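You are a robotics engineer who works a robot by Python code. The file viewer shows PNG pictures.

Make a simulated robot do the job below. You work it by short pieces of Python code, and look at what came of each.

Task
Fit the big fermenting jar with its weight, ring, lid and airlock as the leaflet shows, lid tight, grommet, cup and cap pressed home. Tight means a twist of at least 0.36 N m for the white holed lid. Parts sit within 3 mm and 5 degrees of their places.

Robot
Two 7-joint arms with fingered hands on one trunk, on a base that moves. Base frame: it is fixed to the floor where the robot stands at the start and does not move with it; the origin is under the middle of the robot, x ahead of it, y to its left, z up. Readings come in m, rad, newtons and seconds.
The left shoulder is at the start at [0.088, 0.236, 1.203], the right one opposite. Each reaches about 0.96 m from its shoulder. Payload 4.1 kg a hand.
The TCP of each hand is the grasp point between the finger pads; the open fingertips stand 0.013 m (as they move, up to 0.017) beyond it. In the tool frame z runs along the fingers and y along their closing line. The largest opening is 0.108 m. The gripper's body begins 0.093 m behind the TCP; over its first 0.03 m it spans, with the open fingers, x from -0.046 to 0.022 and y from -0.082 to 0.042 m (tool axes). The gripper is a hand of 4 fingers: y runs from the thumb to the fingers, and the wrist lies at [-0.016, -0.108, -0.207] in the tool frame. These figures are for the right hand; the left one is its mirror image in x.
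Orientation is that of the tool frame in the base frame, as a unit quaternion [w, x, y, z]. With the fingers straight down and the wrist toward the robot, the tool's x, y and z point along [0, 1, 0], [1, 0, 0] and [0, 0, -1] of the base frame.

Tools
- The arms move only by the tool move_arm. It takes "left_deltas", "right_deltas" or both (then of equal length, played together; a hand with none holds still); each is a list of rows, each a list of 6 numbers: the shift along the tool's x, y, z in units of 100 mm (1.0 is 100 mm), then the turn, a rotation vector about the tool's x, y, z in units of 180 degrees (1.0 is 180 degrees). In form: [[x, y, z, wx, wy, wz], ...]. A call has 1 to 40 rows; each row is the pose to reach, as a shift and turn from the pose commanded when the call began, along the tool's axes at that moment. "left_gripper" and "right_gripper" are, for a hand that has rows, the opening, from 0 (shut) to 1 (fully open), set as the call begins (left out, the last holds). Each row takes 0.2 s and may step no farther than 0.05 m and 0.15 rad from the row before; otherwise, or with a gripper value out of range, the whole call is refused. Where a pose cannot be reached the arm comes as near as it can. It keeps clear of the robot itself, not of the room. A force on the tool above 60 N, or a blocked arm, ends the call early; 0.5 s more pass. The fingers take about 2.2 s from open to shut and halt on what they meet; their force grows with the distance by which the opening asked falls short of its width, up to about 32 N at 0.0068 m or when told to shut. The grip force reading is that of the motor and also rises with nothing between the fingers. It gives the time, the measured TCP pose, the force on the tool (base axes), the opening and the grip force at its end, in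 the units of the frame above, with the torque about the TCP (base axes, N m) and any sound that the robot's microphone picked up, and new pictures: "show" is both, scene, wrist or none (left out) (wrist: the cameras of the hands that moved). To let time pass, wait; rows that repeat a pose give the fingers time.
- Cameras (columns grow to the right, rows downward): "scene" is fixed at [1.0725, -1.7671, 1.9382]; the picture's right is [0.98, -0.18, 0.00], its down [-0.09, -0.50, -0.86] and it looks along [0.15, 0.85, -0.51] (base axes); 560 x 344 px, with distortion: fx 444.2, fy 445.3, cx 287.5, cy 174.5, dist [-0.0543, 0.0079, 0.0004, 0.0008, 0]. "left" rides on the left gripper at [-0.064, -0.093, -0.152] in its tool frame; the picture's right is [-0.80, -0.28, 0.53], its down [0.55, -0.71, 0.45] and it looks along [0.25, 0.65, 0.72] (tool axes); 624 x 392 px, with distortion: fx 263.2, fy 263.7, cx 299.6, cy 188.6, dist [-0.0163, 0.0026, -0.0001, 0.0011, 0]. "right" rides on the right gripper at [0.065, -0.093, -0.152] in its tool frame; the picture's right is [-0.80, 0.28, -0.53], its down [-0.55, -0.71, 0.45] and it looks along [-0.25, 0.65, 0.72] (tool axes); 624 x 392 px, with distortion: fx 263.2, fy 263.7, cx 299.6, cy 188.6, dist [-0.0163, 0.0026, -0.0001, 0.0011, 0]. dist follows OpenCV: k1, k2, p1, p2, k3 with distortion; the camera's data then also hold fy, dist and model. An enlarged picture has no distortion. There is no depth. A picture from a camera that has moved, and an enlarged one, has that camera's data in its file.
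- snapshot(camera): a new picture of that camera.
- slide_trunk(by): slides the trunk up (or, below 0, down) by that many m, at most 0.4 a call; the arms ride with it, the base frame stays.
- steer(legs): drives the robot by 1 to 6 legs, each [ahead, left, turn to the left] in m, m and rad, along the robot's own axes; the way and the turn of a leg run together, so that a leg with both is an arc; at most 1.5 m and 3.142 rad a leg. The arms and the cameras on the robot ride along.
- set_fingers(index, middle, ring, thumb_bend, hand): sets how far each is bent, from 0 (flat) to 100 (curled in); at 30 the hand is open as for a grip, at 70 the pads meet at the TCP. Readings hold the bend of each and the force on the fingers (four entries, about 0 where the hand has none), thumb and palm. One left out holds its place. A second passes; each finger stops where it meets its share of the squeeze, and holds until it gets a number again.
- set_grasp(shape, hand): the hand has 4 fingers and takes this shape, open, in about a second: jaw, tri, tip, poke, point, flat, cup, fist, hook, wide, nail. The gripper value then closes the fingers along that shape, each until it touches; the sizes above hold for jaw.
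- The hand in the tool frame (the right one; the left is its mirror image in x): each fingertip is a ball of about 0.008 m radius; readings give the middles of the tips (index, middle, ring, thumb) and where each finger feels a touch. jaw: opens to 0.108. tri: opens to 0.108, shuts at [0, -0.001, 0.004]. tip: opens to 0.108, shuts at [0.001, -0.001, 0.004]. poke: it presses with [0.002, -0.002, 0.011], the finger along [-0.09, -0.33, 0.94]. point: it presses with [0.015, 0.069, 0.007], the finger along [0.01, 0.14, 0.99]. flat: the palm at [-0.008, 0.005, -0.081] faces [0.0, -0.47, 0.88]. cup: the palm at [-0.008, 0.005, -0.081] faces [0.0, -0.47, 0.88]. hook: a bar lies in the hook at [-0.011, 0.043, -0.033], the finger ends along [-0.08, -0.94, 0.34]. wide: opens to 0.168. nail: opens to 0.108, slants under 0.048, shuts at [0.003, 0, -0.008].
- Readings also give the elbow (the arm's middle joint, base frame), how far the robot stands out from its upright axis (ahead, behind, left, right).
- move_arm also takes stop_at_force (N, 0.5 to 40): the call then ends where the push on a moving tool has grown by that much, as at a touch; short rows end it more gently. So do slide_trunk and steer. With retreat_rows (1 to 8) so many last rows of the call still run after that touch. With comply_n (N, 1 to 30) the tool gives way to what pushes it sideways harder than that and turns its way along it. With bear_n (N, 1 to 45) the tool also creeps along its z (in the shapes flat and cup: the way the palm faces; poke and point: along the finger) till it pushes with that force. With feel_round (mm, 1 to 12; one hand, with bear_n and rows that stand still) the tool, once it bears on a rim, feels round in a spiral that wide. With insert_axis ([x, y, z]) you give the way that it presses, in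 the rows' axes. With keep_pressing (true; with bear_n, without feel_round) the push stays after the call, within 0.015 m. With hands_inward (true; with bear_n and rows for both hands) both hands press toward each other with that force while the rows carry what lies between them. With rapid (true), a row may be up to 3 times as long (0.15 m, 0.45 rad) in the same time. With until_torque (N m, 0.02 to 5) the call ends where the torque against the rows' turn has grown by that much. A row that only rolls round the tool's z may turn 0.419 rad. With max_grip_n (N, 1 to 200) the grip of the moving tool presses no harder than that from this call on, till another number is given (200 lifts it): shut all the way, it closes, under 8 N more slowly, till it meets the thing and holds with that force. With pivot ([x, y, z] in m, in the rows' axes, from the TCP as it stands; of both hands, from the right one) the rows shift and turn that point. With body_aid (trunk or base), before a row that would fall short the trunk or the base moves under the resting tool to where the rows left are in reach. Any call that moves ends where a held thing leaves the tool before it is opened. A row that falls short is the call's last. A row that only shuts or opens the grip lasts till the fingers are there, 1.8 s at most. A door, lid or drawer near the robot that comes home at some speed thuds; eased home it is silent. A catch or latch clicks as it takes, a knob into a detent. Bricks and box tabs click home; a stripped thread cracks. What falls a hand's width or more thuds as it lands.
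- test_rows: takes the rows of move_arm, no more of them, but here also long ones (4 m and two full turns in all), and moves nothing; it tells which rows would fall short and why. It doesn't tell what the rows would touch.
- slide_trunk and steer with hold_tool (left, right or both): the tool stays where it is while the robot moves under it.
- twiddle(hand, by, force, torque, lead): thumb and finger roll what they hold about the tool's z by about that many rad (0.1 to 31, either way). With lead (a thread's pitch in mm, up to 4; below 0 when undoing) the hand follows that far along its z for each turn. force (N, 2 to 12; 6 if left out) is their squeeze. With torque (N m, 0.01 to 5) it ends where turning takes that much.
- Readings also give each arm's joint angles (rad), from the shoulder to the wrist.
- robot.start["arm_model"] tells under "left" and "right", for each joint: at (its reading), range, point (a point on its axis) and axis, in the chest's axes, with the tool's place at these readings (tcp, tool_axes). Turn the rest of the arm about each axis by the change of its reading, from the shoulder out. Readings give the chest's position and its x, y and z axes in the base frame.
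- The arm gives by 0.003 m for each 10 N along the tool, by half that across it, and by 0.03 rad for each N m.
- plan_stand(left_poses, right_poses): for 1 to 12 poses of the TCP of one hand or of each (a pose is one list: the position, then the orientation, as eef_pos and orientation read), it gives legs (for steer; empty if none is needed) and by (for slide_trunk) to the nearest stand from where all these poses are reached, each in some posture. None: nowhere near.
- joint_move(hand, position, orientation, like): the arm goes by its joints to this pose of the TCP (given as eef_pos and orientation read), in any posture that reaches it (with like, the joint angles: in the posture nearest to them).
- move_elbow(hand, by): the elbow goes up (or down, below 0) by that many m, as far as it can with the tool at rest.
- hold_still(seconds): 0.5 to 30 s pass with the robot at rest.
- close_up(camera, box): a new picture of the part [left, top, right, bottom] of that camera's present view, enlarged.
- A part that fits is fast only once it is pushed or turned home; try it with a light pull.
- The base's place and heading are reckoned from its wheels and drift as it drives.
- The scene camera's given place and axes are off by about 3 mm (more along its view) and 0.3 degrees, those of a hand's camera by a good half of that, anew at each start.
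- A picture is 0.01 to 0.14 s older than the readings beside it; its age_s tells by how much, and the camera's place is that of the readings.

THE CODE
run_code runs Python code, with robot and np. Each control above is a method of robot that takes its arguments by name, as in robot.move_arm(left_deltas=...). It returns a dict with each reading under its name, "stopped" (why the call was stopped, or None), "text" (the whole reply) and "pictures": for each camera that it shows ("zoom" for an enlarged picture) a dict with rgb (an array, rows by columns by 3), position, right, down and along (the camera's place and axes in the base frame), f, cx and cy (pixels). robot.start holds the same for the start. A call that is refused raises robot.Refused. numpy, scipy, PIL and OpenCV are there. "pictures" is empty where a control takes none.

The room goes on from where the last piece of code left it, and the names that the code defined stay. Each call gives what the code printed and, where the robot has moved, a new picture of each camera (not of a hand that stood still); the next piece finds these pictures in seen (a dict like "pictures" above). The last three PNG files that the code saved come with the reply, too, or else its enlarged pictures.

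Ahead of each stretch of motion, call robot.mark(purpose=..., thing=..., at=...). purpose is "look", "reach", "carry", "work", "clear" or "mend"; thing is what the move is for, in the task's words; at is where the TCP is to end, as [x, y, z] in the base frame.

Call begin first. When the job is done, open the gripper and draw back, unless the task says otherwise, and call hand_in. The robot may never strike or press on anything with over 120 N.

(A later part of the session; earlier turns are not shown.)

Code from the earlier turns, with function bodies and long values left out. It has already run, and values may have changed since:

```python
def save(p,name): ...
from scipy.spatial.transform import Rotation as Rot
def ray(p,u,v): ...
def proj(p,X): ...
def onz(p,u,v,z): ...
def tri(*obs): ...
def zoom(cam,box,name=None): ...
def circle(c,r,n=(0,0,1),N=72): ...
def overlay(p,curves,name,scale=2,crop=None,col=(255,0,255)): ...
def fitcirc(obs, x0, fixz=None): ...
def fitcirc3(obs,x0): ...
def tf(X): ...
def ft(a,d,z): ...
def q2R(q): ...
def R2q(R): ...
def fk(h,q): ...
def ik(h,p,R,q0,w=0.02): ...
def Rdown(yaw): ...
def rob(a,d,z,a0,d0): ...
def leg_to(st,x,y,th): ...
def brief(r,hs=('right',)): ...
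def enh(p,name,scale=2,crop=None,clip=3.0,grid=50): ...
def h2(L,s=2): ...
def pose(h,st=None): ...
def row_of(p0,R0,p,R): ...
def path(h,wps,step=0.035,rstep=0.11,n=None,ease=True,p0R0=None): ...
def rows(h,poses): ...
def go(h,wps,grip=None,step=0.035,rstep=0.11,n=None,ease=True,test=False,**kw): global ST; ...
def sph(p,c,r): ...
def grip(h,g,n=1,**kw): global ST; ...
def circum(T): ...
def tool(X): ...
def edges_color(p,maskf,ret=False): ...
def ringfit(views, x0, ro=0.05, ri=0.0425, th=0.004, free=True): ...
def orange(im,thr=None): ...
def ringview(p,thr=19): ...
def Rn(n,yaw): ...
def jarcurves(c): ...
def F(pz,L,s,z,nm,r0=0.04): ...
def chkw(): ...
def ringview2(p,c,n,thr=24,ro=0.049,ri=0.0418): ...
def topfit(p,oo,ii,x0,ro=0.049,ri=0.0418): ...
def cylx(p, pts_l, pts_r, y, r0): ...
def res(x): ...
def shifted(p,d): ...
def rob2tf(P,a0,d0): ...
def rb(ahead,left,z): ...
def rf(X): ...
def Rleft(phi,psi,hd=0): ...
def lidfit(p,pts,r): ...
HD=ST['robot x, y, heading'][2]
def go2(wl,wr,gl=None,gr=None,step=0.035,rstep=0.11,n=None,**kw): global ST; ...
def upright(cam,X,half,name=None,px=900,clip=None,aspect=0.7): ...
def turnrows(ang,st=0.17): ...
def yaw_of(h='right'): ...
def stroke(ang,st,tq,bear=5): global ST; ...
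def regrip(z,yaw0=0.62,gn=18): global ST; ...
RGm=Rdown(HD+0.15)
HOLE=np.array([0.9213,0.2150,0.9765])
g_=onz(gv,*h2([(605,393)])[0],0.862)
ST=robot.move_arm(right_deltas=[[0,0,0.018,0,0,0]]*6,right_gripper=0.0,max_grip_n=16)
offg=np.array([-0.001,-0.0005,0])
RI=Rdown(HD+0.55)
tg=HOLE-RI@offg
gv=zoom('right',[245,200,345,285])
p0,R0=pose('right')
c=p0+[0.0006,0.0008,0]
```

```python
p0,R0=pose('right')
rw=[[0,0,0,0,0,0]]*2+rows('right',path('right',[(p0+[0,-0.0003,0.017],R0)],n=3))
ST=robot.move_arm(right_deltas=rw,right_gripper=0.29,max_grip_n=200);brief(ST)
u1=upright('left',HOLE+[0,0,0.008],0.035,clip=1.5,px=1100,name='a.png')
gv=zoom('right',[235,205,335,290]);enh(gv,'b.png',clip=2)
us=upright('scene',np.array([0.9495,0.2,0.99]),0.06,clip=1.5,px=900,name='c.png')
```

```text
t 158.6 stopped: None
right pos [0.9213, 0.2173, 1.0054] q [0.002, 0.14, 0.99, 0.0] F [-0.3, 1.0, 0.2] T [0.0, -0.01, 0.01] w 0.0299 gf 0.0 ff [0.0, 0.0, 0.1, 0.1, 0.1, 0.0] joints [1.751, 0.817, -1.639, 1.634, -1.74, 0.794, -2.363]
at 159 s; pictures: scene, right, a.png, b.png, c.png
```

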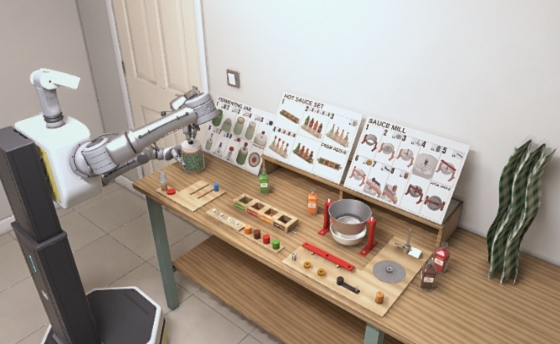

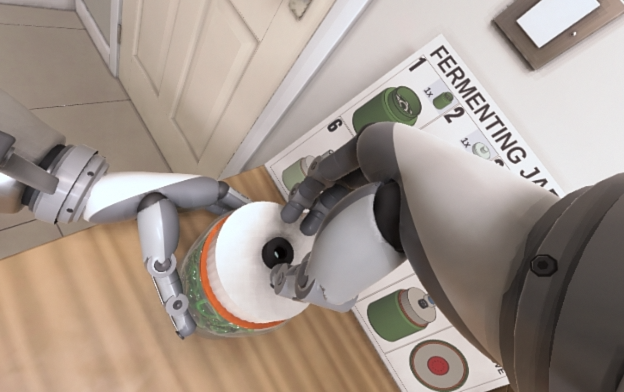

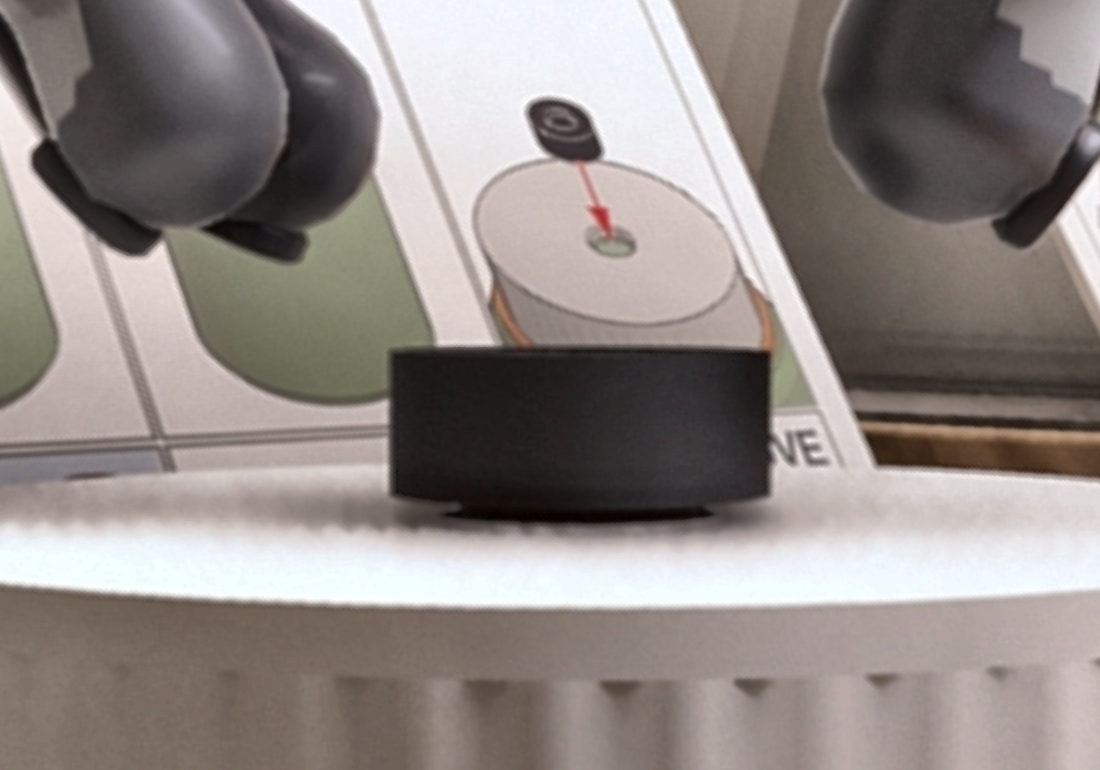

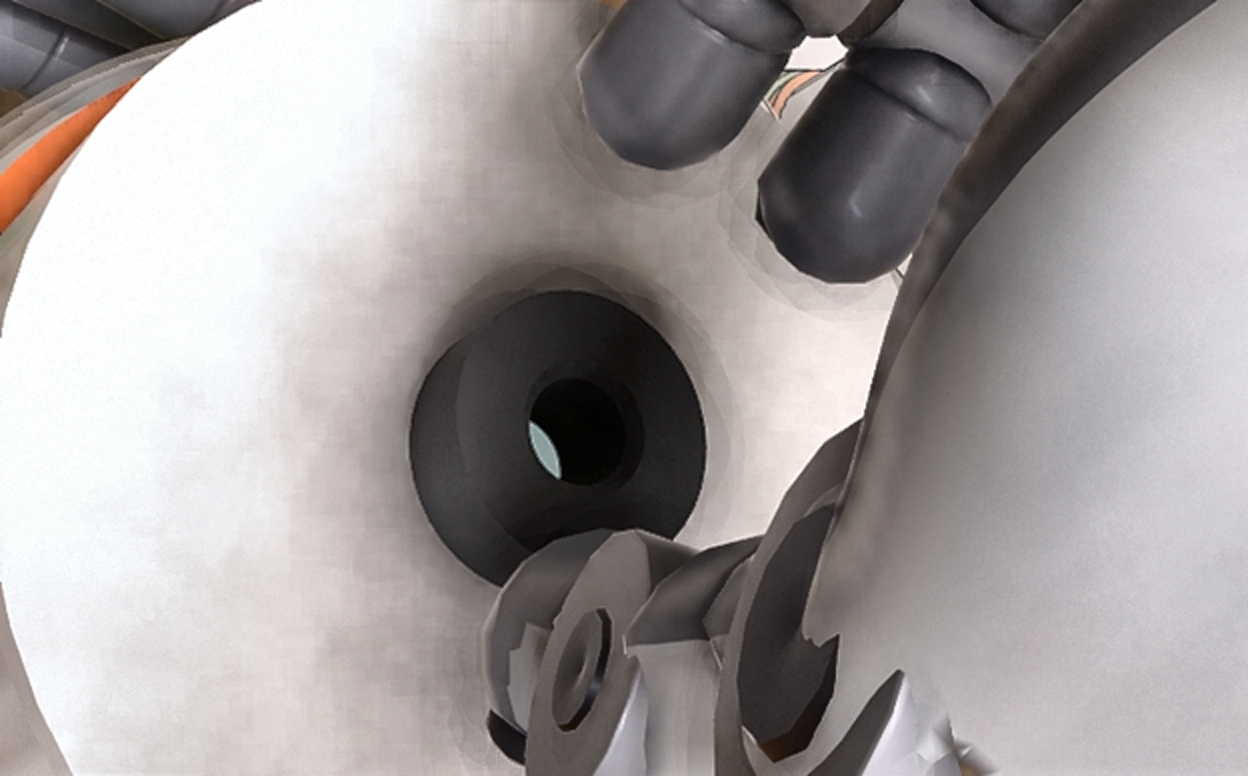

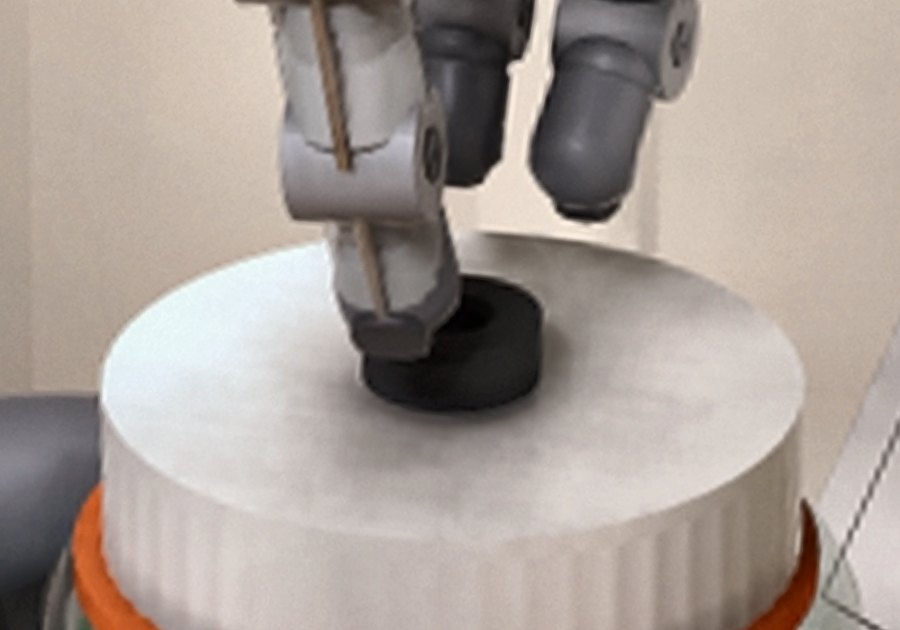

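```python
robot.mark(purpose='work',thing='grommet',at=[0.921,0.214,0.994])
def sounds():
    for l in ST['text'].split('\n'):
        if any(w in l.lower() for w in ('sound','click','crack','thud','heard','snap','mean')): print('>>',l)
GA=np.array([0.9203,0.2148]) # grommet axis in TCP terms
p0,R0=pose('right');tg=np.r_[GA,1.001]-R0@np.array([0,0.002,0])
ST=robot.move_arm(right_deltas=[row_of(p0,R0,tg,R0)]*4,right_gripper=0.0);brief(ST);print(ST['right_fingertips'])
ST=robot.move_arm(right_deltas=[[0,0,0,0,0,0]]*8,bear_n=18);brief(ST,('right','left'));sounds();print(ST.get('right_touch'),ST['right_fingertips'])
u1=upright('left',HOLE+[0,0,0.008],0.035,clip=1.5,px=1100,name='a.png')
```

```text
t 159.8 stopped: None
right pos [0.92, 0.2114, 0.9998] q [0.002, 0.14, 0.99, 0.0] F [0.1, 0.1, -0.3] T [0.0, 0.0, 0.04] w 0.0 gf 3.2 ff [0.0, 0.0, 0.0, 0.0, 0.0, 0.0] joints [1.747, 0.822, -1.642, 1.651, -1.758, 0.791, -2.344]
[[0.0096, 0.0039, 0.0049], [-0.0096, 0.0031, 0.0046], [-0.0276, -0.0081, -0.0601], [0.0007, -0.0088, 0.003]]
t 161.9 stopped: None
right pos [0.919, 0.2134, 0.9965] q [0.001, 0.139, 0.99, 0.006] F [1.9, -2.7, 18.5] T [0.15, 0.13, 0.0] w 0.0 gf 31.9 ff [0.1, 0.1, 0.0, 0.0, 0.1, 0.0] joints [1.735, 0.822, -1.641, 1.649, -1.772, 0.777, -2.339]
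left pos [0.9222, 0.2129, 0.8962] q [0.594, 0.256, 0.735, -0.206] F [-1.9, 1.4, 0.1] T [0.1, -0.01, 0.0] w 0.1073 gf 25.6 ff [11.6, 10.1, 8.0, 0.1, 29.8, 0.1] joints [0.253, 0.232, -0.468, 1.892, 0.546, -0.586, 1.26]
>> left_mean force: [0.87, 1.77, -0.05]
>> right_mean force: [-0.15, -2.99, 15.32]
>> heard: snap
None [[0.011, 0.0041, 0.0051], [-0.011, -0.011, -0.0041], [-0.0267, -0.0051, -0.0694], [0.0031, 0.0003, -0.0001]]
at 162 s; pictures: scene, right, a.png
```

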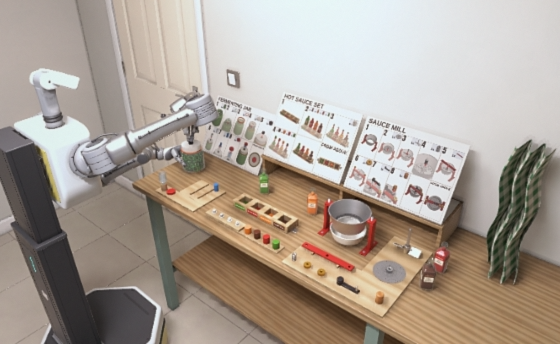

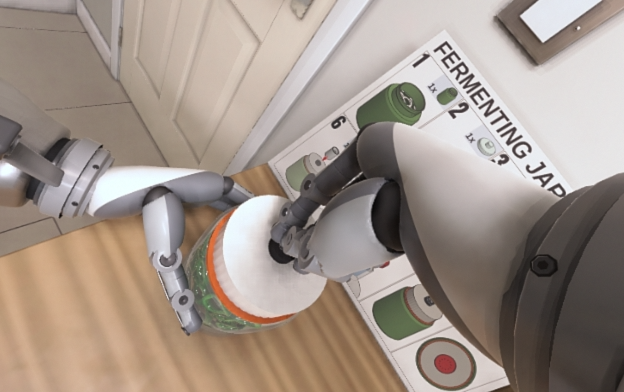

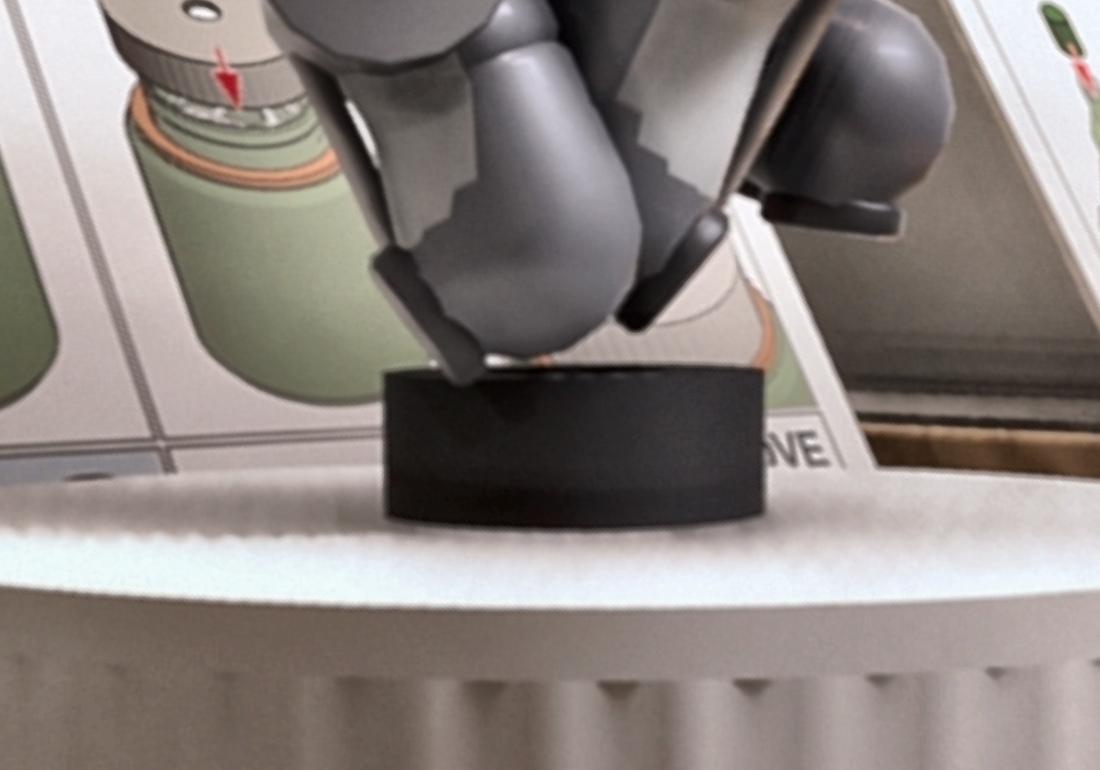

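```python
AL=np.array([0.797,0.024,0.9365]);RA=Rdown(HD+0.3)
robot.mark(purpose='reach',thing='airlock',at=[AL[0],AL[1],0.913])
p0,R0=pose('right')
wp=[(p0+[-0.005,-0.01,0.03],R0),(p0*0.3+AL*0.7+[0,0,0.06],RA),(AL+[0,0,0.03],RA)]
r=go('right',wp+[(AL-[0,0,0.024],RA)],test=True)
if 'every row is in reach' in r['text']:
    go('right',wp,grip=0.56,step=0.03);print(ST['right_elbow'])
    av=zoom('right',[205,195,345,320]);enh(av,'a.png',clip=2)
    us=upright('scene',np.array([0.819,0.009,0.93]),0.08,clip=1.5,px=900,name='c.png')
    u1=upright('left',HOLE+[0,0,0.008],0.035,clip=1.5,px=1100,name='b.png')
```

```text
12 every row is in reach
right fingertips at the last pose, as now bent (base frame): [[0.791, 0.032, 0.901], [0.801, 0.007, 0.91], [0.818, 0.005, 0.975], [0.795, 0.025, 0.906]]
t 165.1 stopped: None
right pos [0.7969, 0.0227, 0.9602] q [0.002, 0.265, 0.964, -0.003] F [0.5, 1.0, 0.0] T [0.03, 0.01, 0.02] w 0.0597 gf 0.0 ff [0.1, 0.0, 0.0, 0.1, 0.1, 0.1] joints [1.78, 0.869, -1.642, 2.436, -2.196, 1.269, -1.321]
[1.0109, -0.2087, 1.3307]
at 165 s; pictures: scene, right, a.png, c.png, b.png
```

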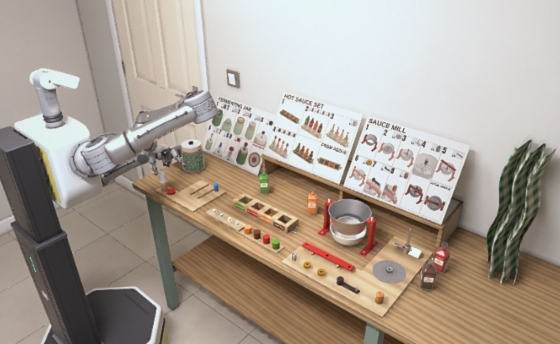

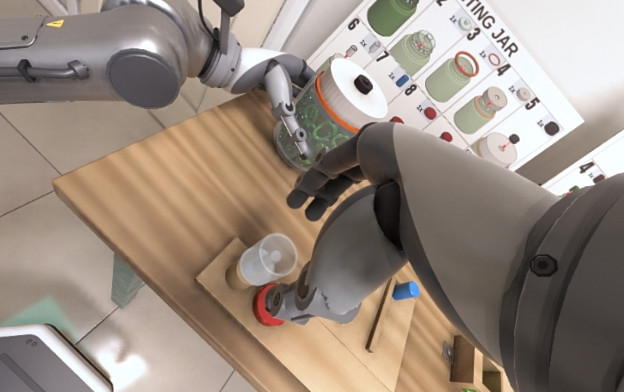

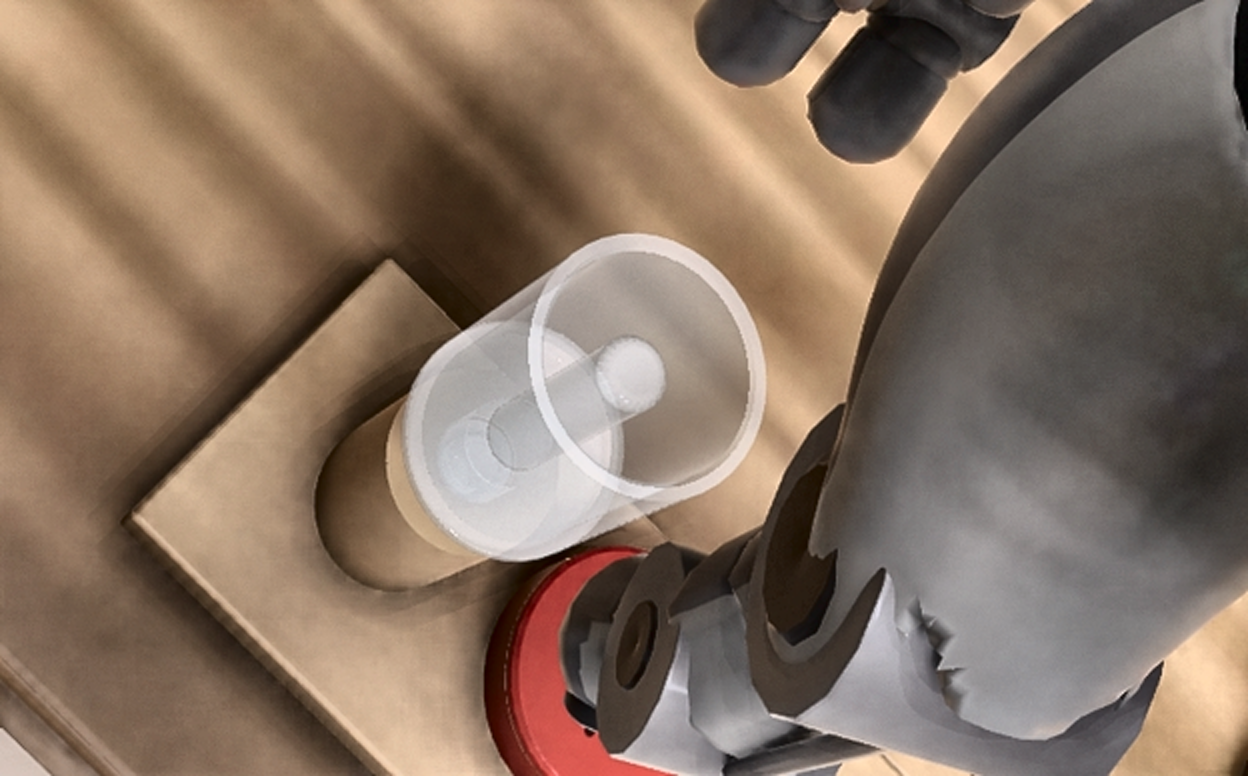

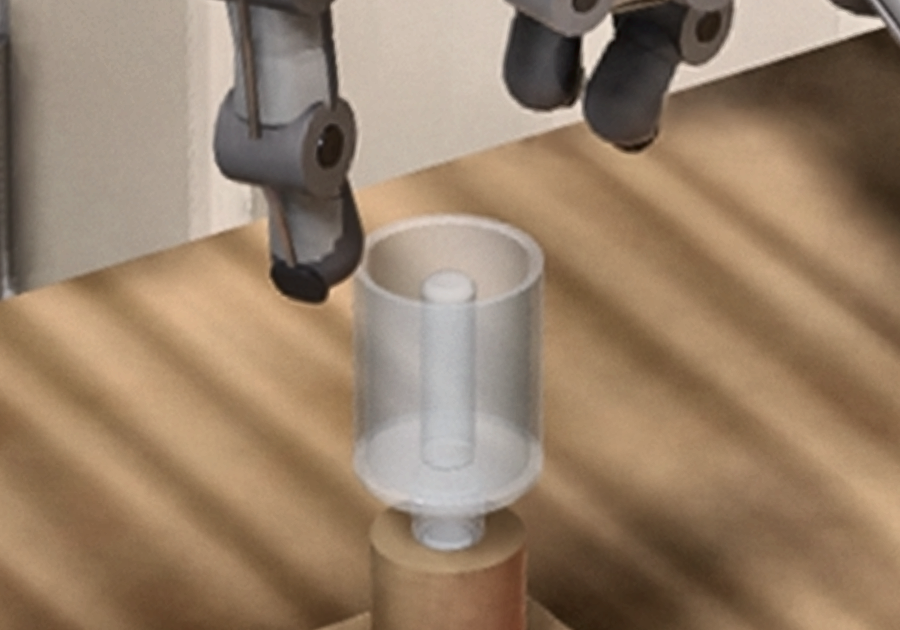

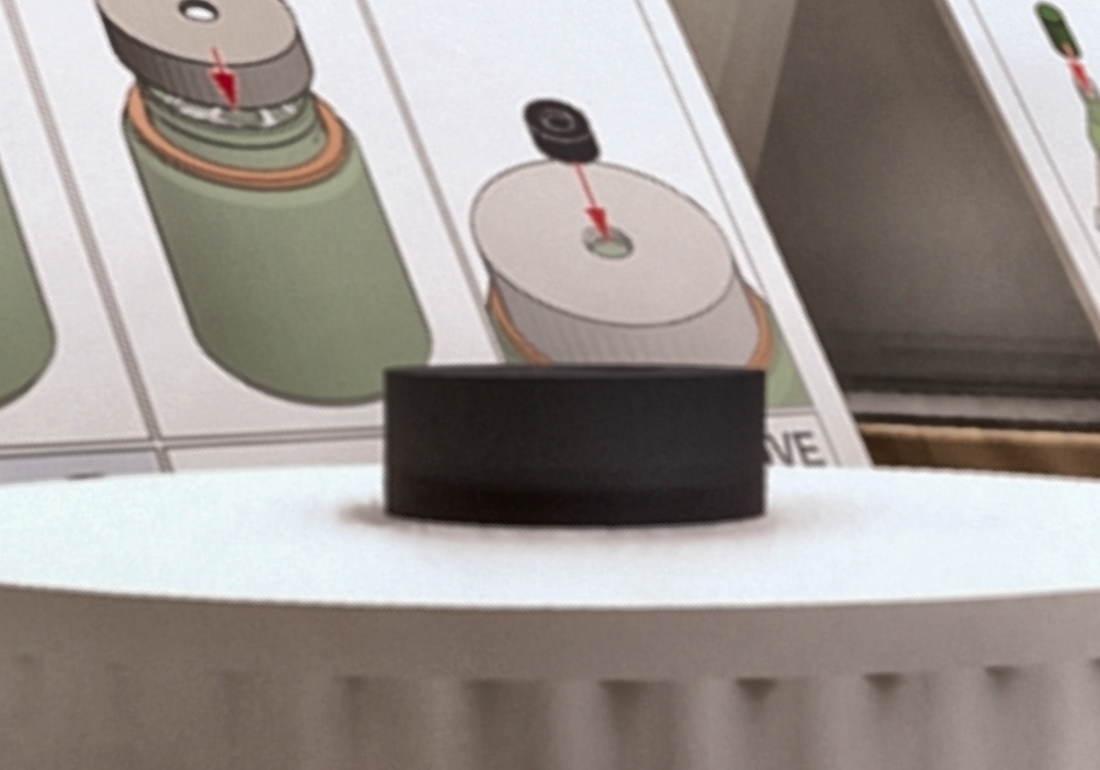

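```python
P4=dict(seen);pp,RR=pose('right')
def FF(pz,L,s,z,nm,r0=0.017):
    c=np.mean([onz(pz,*q,z) for q in h2(L,s)],0)
    x,e=fitcirc([(pz,h2(L,s))],[c[0],c[1],z,r0],fixz=z);print(nm,x,np.abs(e).max());return x
rim=[(528,350),(560,265),(640,233),(730,285),(767,385),(740,465),(660,501),(570,460)]
for z in (0.933,0.9365): x=FF(av,rim,2,z,'rim');print(tool(x[:3]))
FF(av,[(315,495),(325,455),(345,432),(325,540),(355,573),(400,590)],2,0.8495,'holder base',.014)
FF(av,[(404,440),(420,370),(470,328),(430,505),(475,550),(530,560)],2,0.892,'body bottom')
print('cup',onz(P4['right'],414,290,0.882),'cap',FF(av,[(505,690),(520,615),(565,565),(620,547),(525,760)],2,0.861,'cap',.02))
```

```text
rim [0.7992 0.02   0.933  0.017 ] 0.2
[-0.0032 -0.0011  0.0272]
rim [0.7971 0.0191 0.9365 0.0166] 0.2
[-0.0019 -0.0029  0.0237]
holder base [0.7984 0.0203 0.8495 0.0142] 0.3
body bottom [0.7997 0.0203 0.892  0.0171] 0.4
cap [ 0.8286 -0.0124  0.861   0.0201] 0.2
cup [ 1.0266 -0.0209  0.882 ] cap [ 0.8286 -0.0124  0.861   0.0201]
at 165 s; pictures: none, as the robot has not moved
```

```python
AL=np.array([0.7988,0.0200,0.934])
tg=np.r_[AL[:2],0.911]-RA@np.array([-0.001,0.001,0])
go('right',[(tg+[0,0,0.025],RA),(tg,RA)],n=5)
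pp,RR=pose('right');print(tool(AL))
av=zoom('right',[235,180,375,305]);enh(av,'a.png',clip=2)
us=upright('scene',np.array([0.819,0.009,0.91]),0.08,clip=1.5,px=900,name='c.png')
```

```text
t 166.6 stopped: None
right pos [0.7967, 0.0188, 0.9108] q [0.001, 0.265, 0.964, -0.003] F [-0.2, 0.4, -0.8] T [-0.01, 0.0, 0.0] w 0.0597 gf 0.1 ff [0.0, 0.1, 0.1, 0.1, 0.1, 0.0] joints [1.67, 0.812, -1.693, 2.433, -2.346, 1.307, -1.272]
[-0.0013  0.002  -0.0232]
at 167 s; pictures: scene, right, a.png, c.png
```

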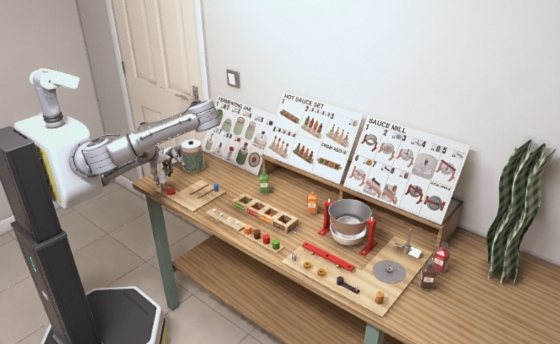

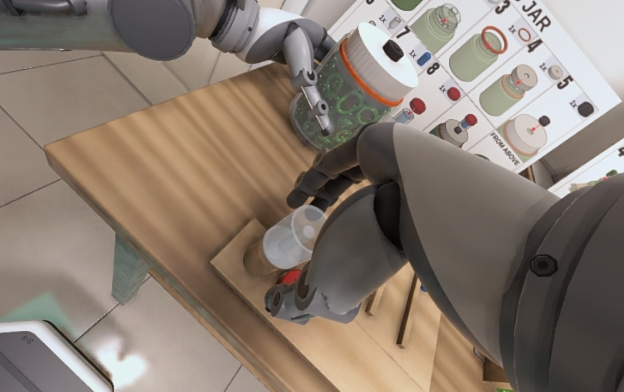

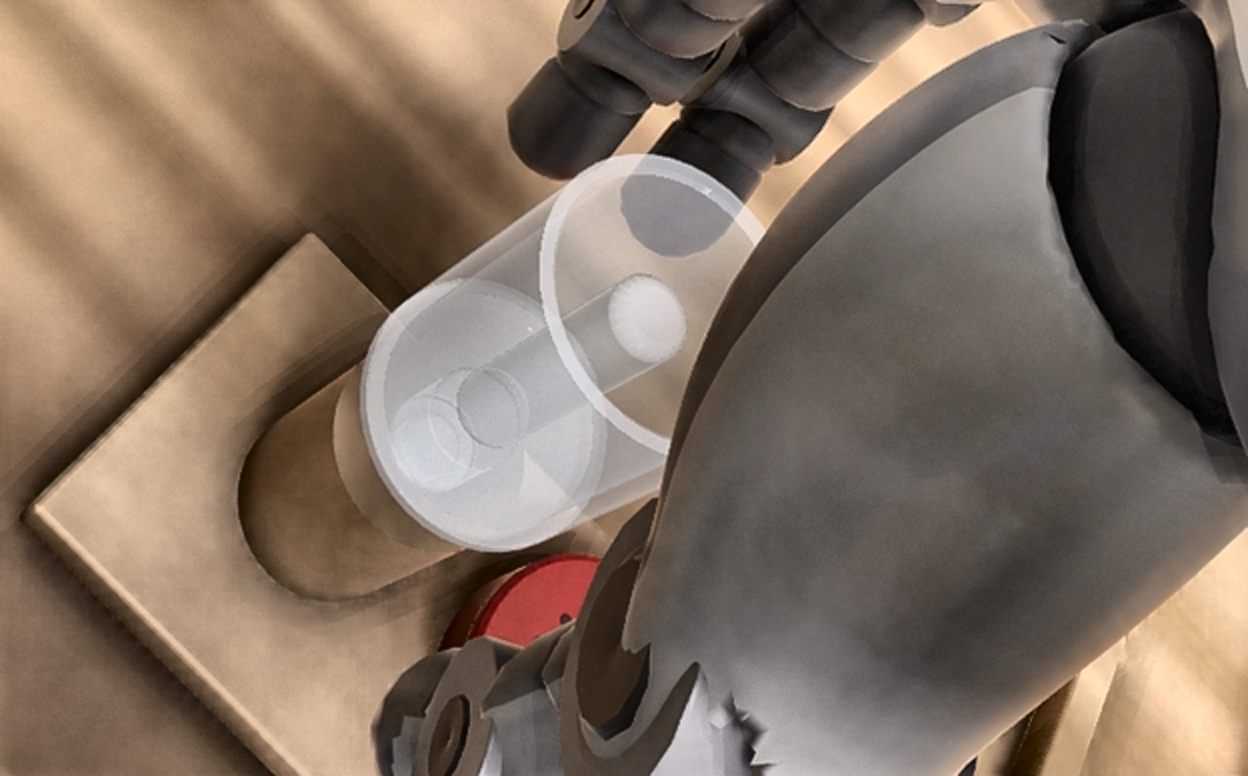

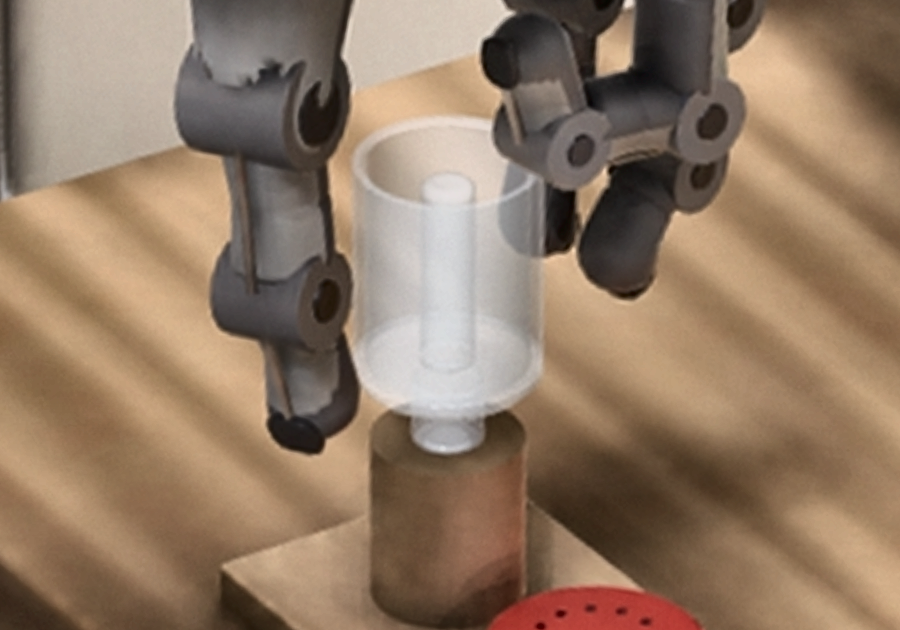

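```python
grip('right',0,max_grip_n=24);print(ST.get('right_touch'))
robot.mark(purpose='carry',thing='airlock',at=[0.920,0.215,1.015])
p0,R0=pose('right')
go('right',[(p0+[0,0,0.04],R0)],step=0.01,stop_at_force=10);print(ST.get('right_touch'),ST['right_fingertips']);sounds()
us=upright('scene',np.array([0.819,0.009,0.925]),0.08,clip=1.5,px=900,name='c.png')
av=zoom('right',[235,180,375,305]);enh(av,'a.png',clip=2)
```

```text
t 168.2 stopped: None
right pos [0.7967, 0.0188, 0.9108] q [0.001, 0.265, 0.964, -0.003] F [0.2, 1.1, 1.9] T [0.01, -0.01, -0.01] w 0.0254 gf 24.2 ff [10.2, 8.5, 0.0, 0.1, 18.3, 0.0] joints [1.67, 0.812, -1.693, 2.433, -2.346, 1.309, -1.272]
[[0.0085, 0.018, 0.0045], [-0.0101, 0.018, 0.0037], [-0.0267, -0.0071, -0.0621], [-0.0005, -0.0226, 0.0032]]
[[0.0069, 0.0145, 0.004], [-0.007, 0.0145, 0.0061], None, [-0.0006, -0.0181, 0.0014]]
t 170.3 stopped: None
right pos [0.797, 0.0185, 0.952] q [0.001, 0.265, 0.964, -0.003] F [0.7, 0.1, 1.0] T [-0.04, 0.01, 0.0] w 0.0212 gf 24.2 ff [12.9, 10.5, 0.0, 0.1, 23.0, 0.0] joints [1.765, 0.862, -1.655, 2.445, -2.224, 1.276, -1.307]
[[0.0073, 0.0138, 0.0049], [-0.0081, 0.0144, 0.0064], None, [-0.0004, -0.0179, 0.0014]] [[0.0085, 0.018, 0.0045], [-0.0101, 0.018, 0.0037], [-0.0288, -0.004, -0.0707], [-0.0005, -0.0226, 0.0032]]
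at 170 s; pictures: scene, right, c.png, a.png
```

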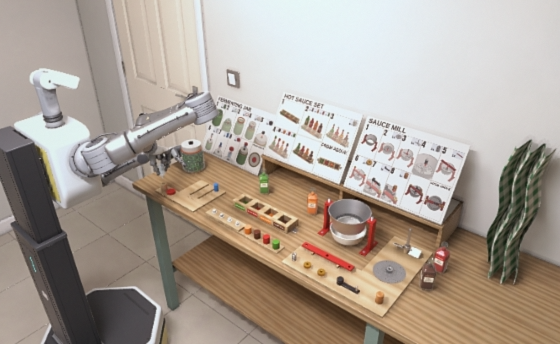

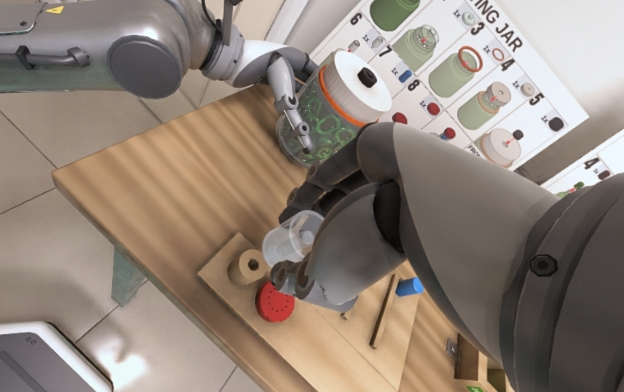

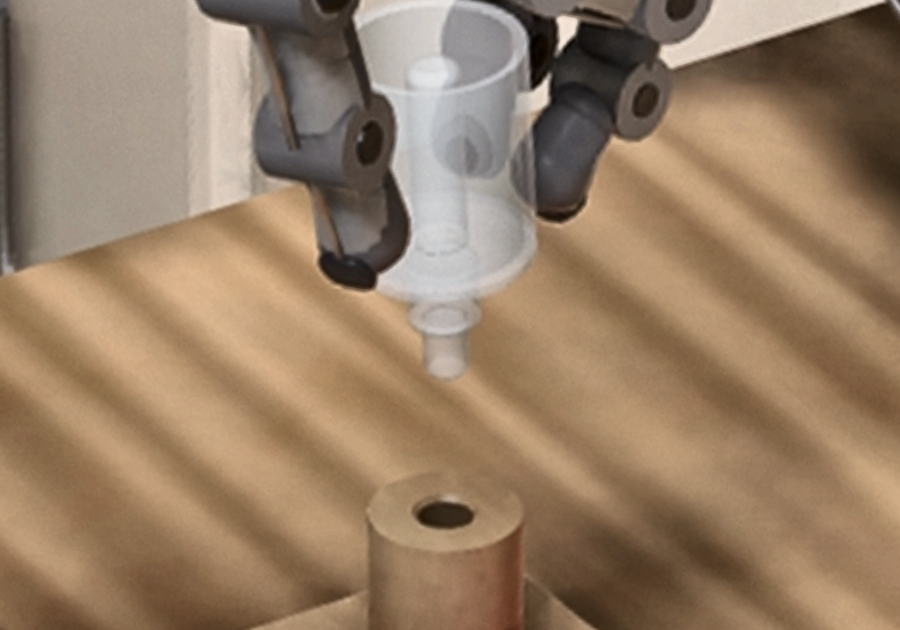

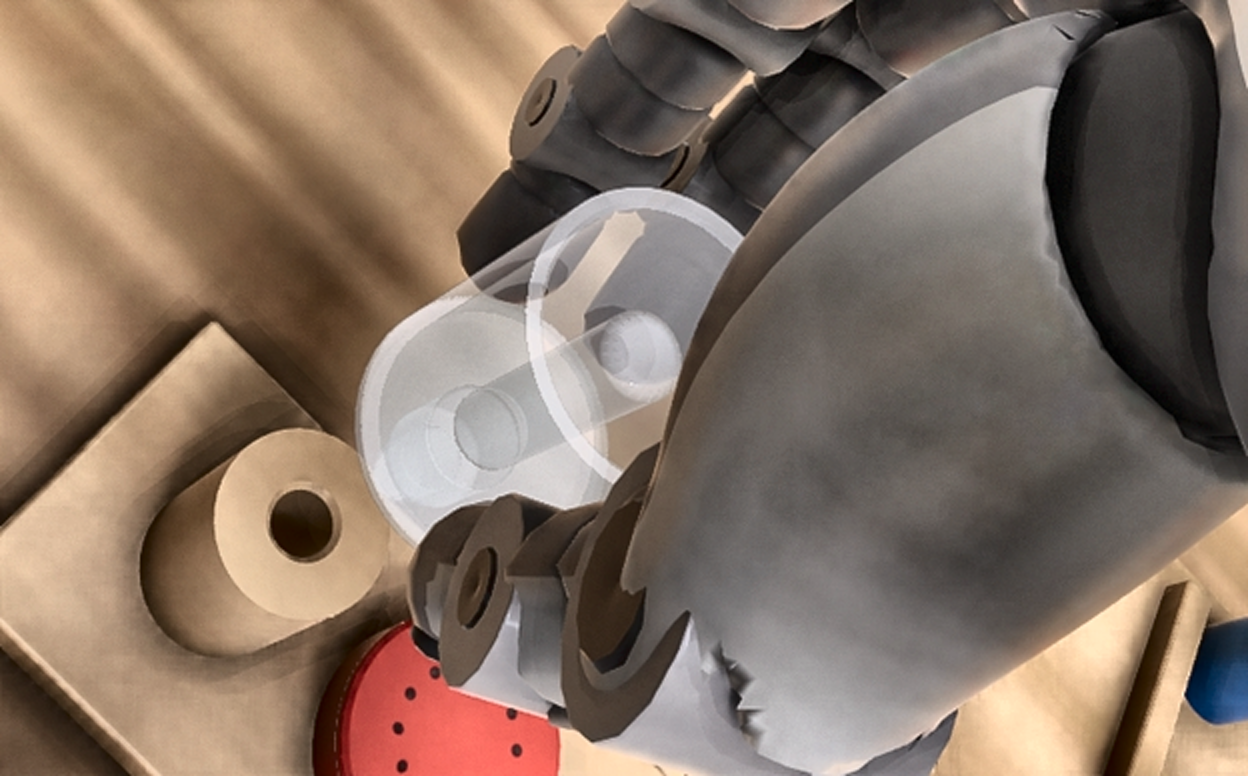

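```python
ax_t=np.array([0.001,0.05,1.0]);ax_t/=np.linalg.norm(ax_t)   # airlock axis (top->stem) in tool frame
tip_t=np.array([-0.001,0.001,0.042])
def Ralign(R,ax_t):
    d=R@ax_t;return Rot.from_rotvec(np.cross(d,[0,0,-1.])).as_matrix()@R
RI=Ralign(Rdown(HD+0.55),ax_t)
GT=np.array([0.9205,0.2148,0.9821])
tg=GT-RI@tip_t
p0,R0=pose('right')
go('right',[(p0+[0.012,0.02,0.055],RA),(p0*0.4+tg*0.6+[0,0,0.065],RI),(tg+[-0.003,-0.005,0.025],RI),(tg+[0,0,0.007],RI)],step=0.028);print(ST.get('right_touch'))
u1=upright('left',HOLE+[0,0,0.036],0.04,clip=1.5,px=900,name='a.png',aspect=1.25)
us=upright('scene',np.array([0.9495,0.2,1.012]),0.055,clip=1.5,px=900,name='c.png',aspect=1.0)
av=zoom('right',[235,180,375,305]);enh(av,'b.png',clip=2)
```

```text
t 173.7 stopped: None
right pos [0.919, 0.2185, 1.0288] q [-0.005, 0.138, 0.99, -0.023] F [0.8, -0.2, -0.5] T [-0.01, -0.02, 0.04] w 0.0212 gf 24.1 ff [12.9, 10.9, 0.0, 0.0, 22.5, 0.0] joints [1.773, 0.813, -1.613, 1.581, -1.618, 0.857, -2.466]
[[0.0069, 0.0137, 0.0052], [-0.0077, 0.0128, 0.0055], None, [-0.0004, -0.0183, 0.0029]]
at 174 s; pictures: scene, right, a.png, c.png, b.png
```

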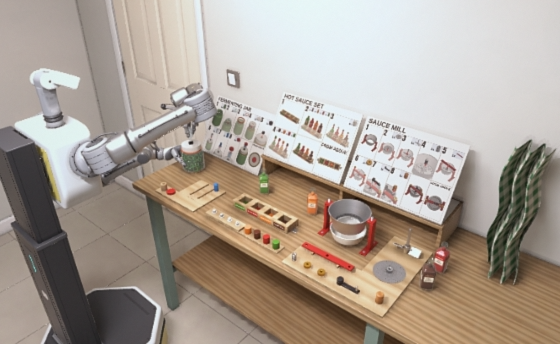

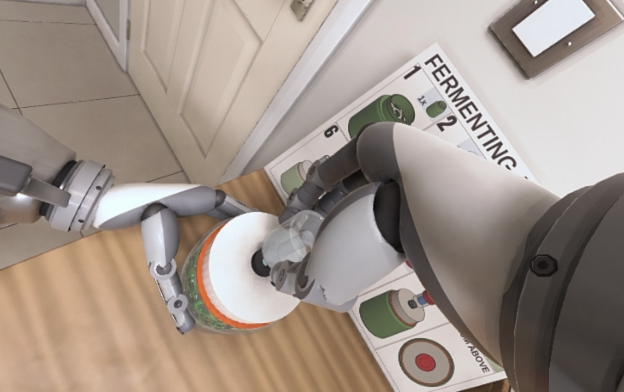

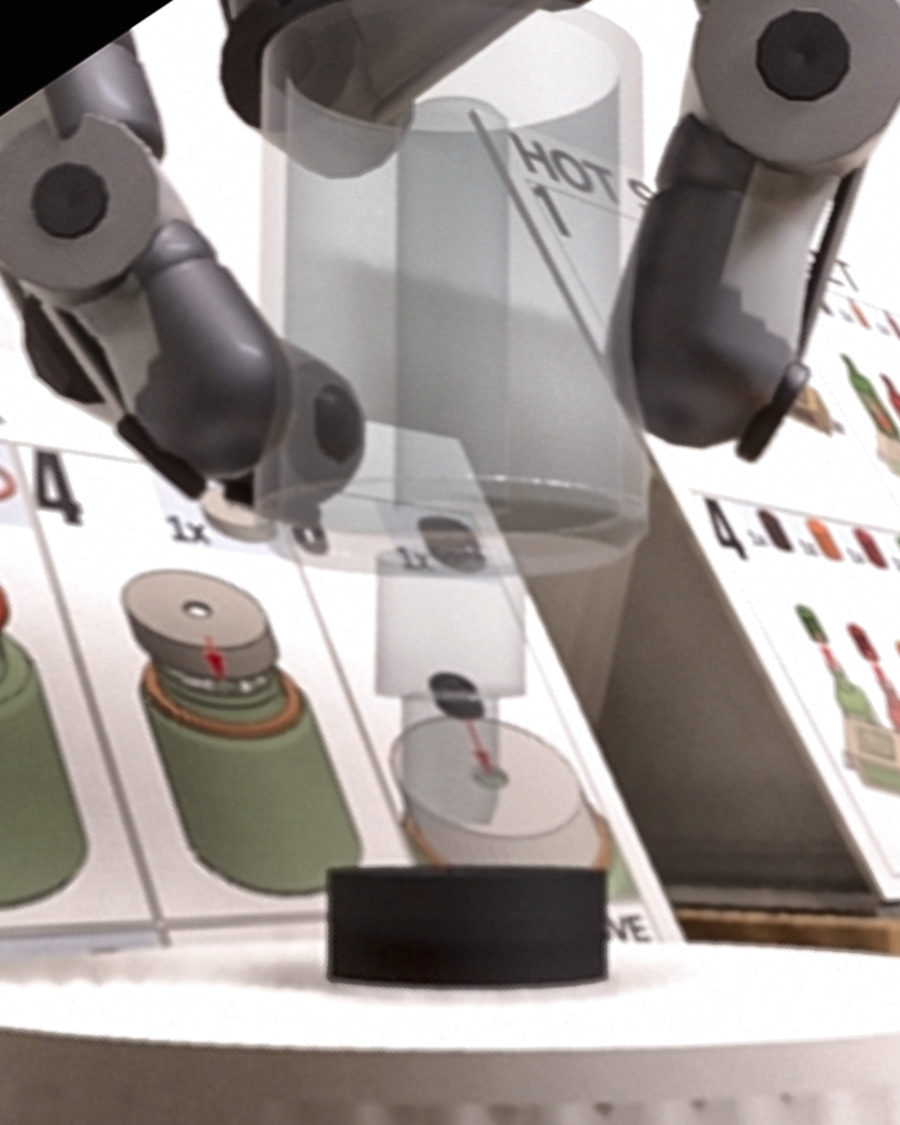

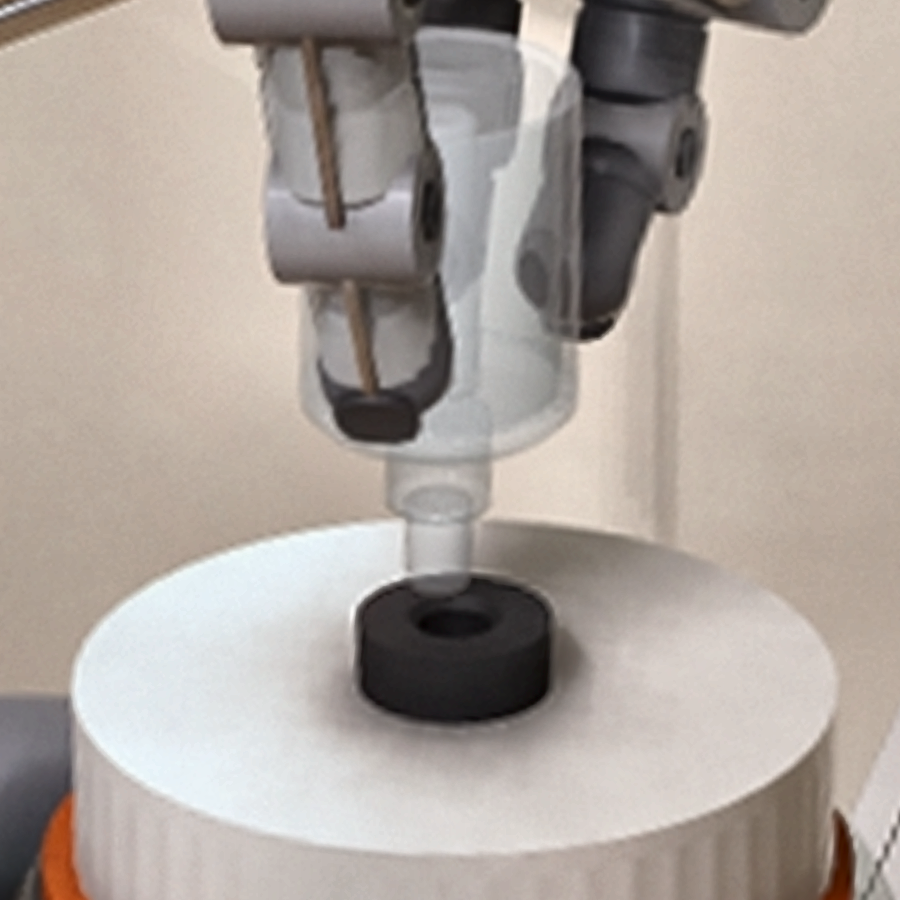

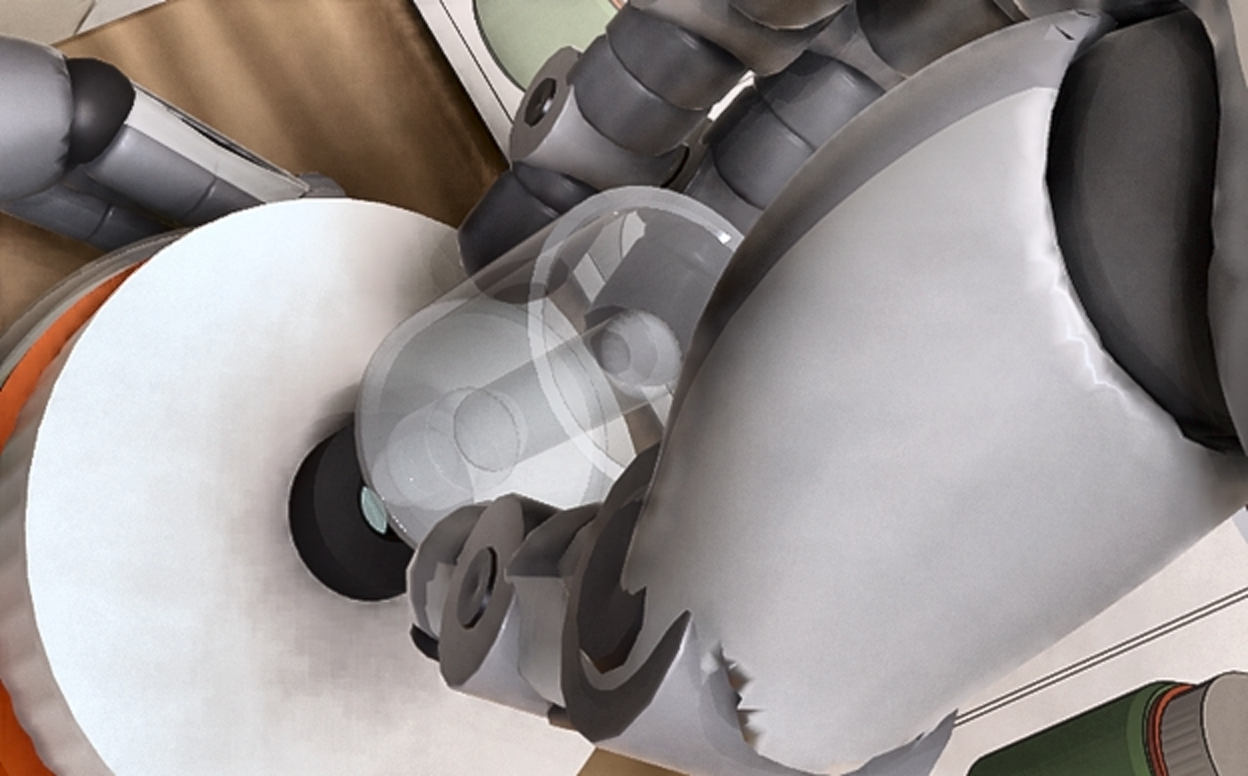

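```python
p0,R0=pose('right')
go('right',[(p0+[0.0016,-0.0011,-0.002],R0)],n=2);print(pose('right')[0]-p0)
u1=upright('left',HOLE+[0,0,0.016],0.025,clip=1.5,px=900,name='a.png',aspect=0.9)
us=upright('scene',np.array([0.9495,0.2,1.0]),0.03,clip=1.5,px=900,name='c.png',aspect=0.9)
```

```text
t 174.6 stopped: None
right pos [0.9203, 0.2174, 1.0283] q [-0.004, 0.138, 0.99, -0.022] F [-0.3, 0.3, 0.2] T [0.0, -0.01, 0.04] w 0.0212 gf 23.5 ff [12.8, 11.0, 0.0, 0.1, 22.3, 0.1] joints [1.77, 0.817, -1.614, 1.587, -1.623, 0.853, -2.464]
[ 0.0013 -0.0011 -0.0005]
at 175 s; pictures: scene, a.png, c.png
```

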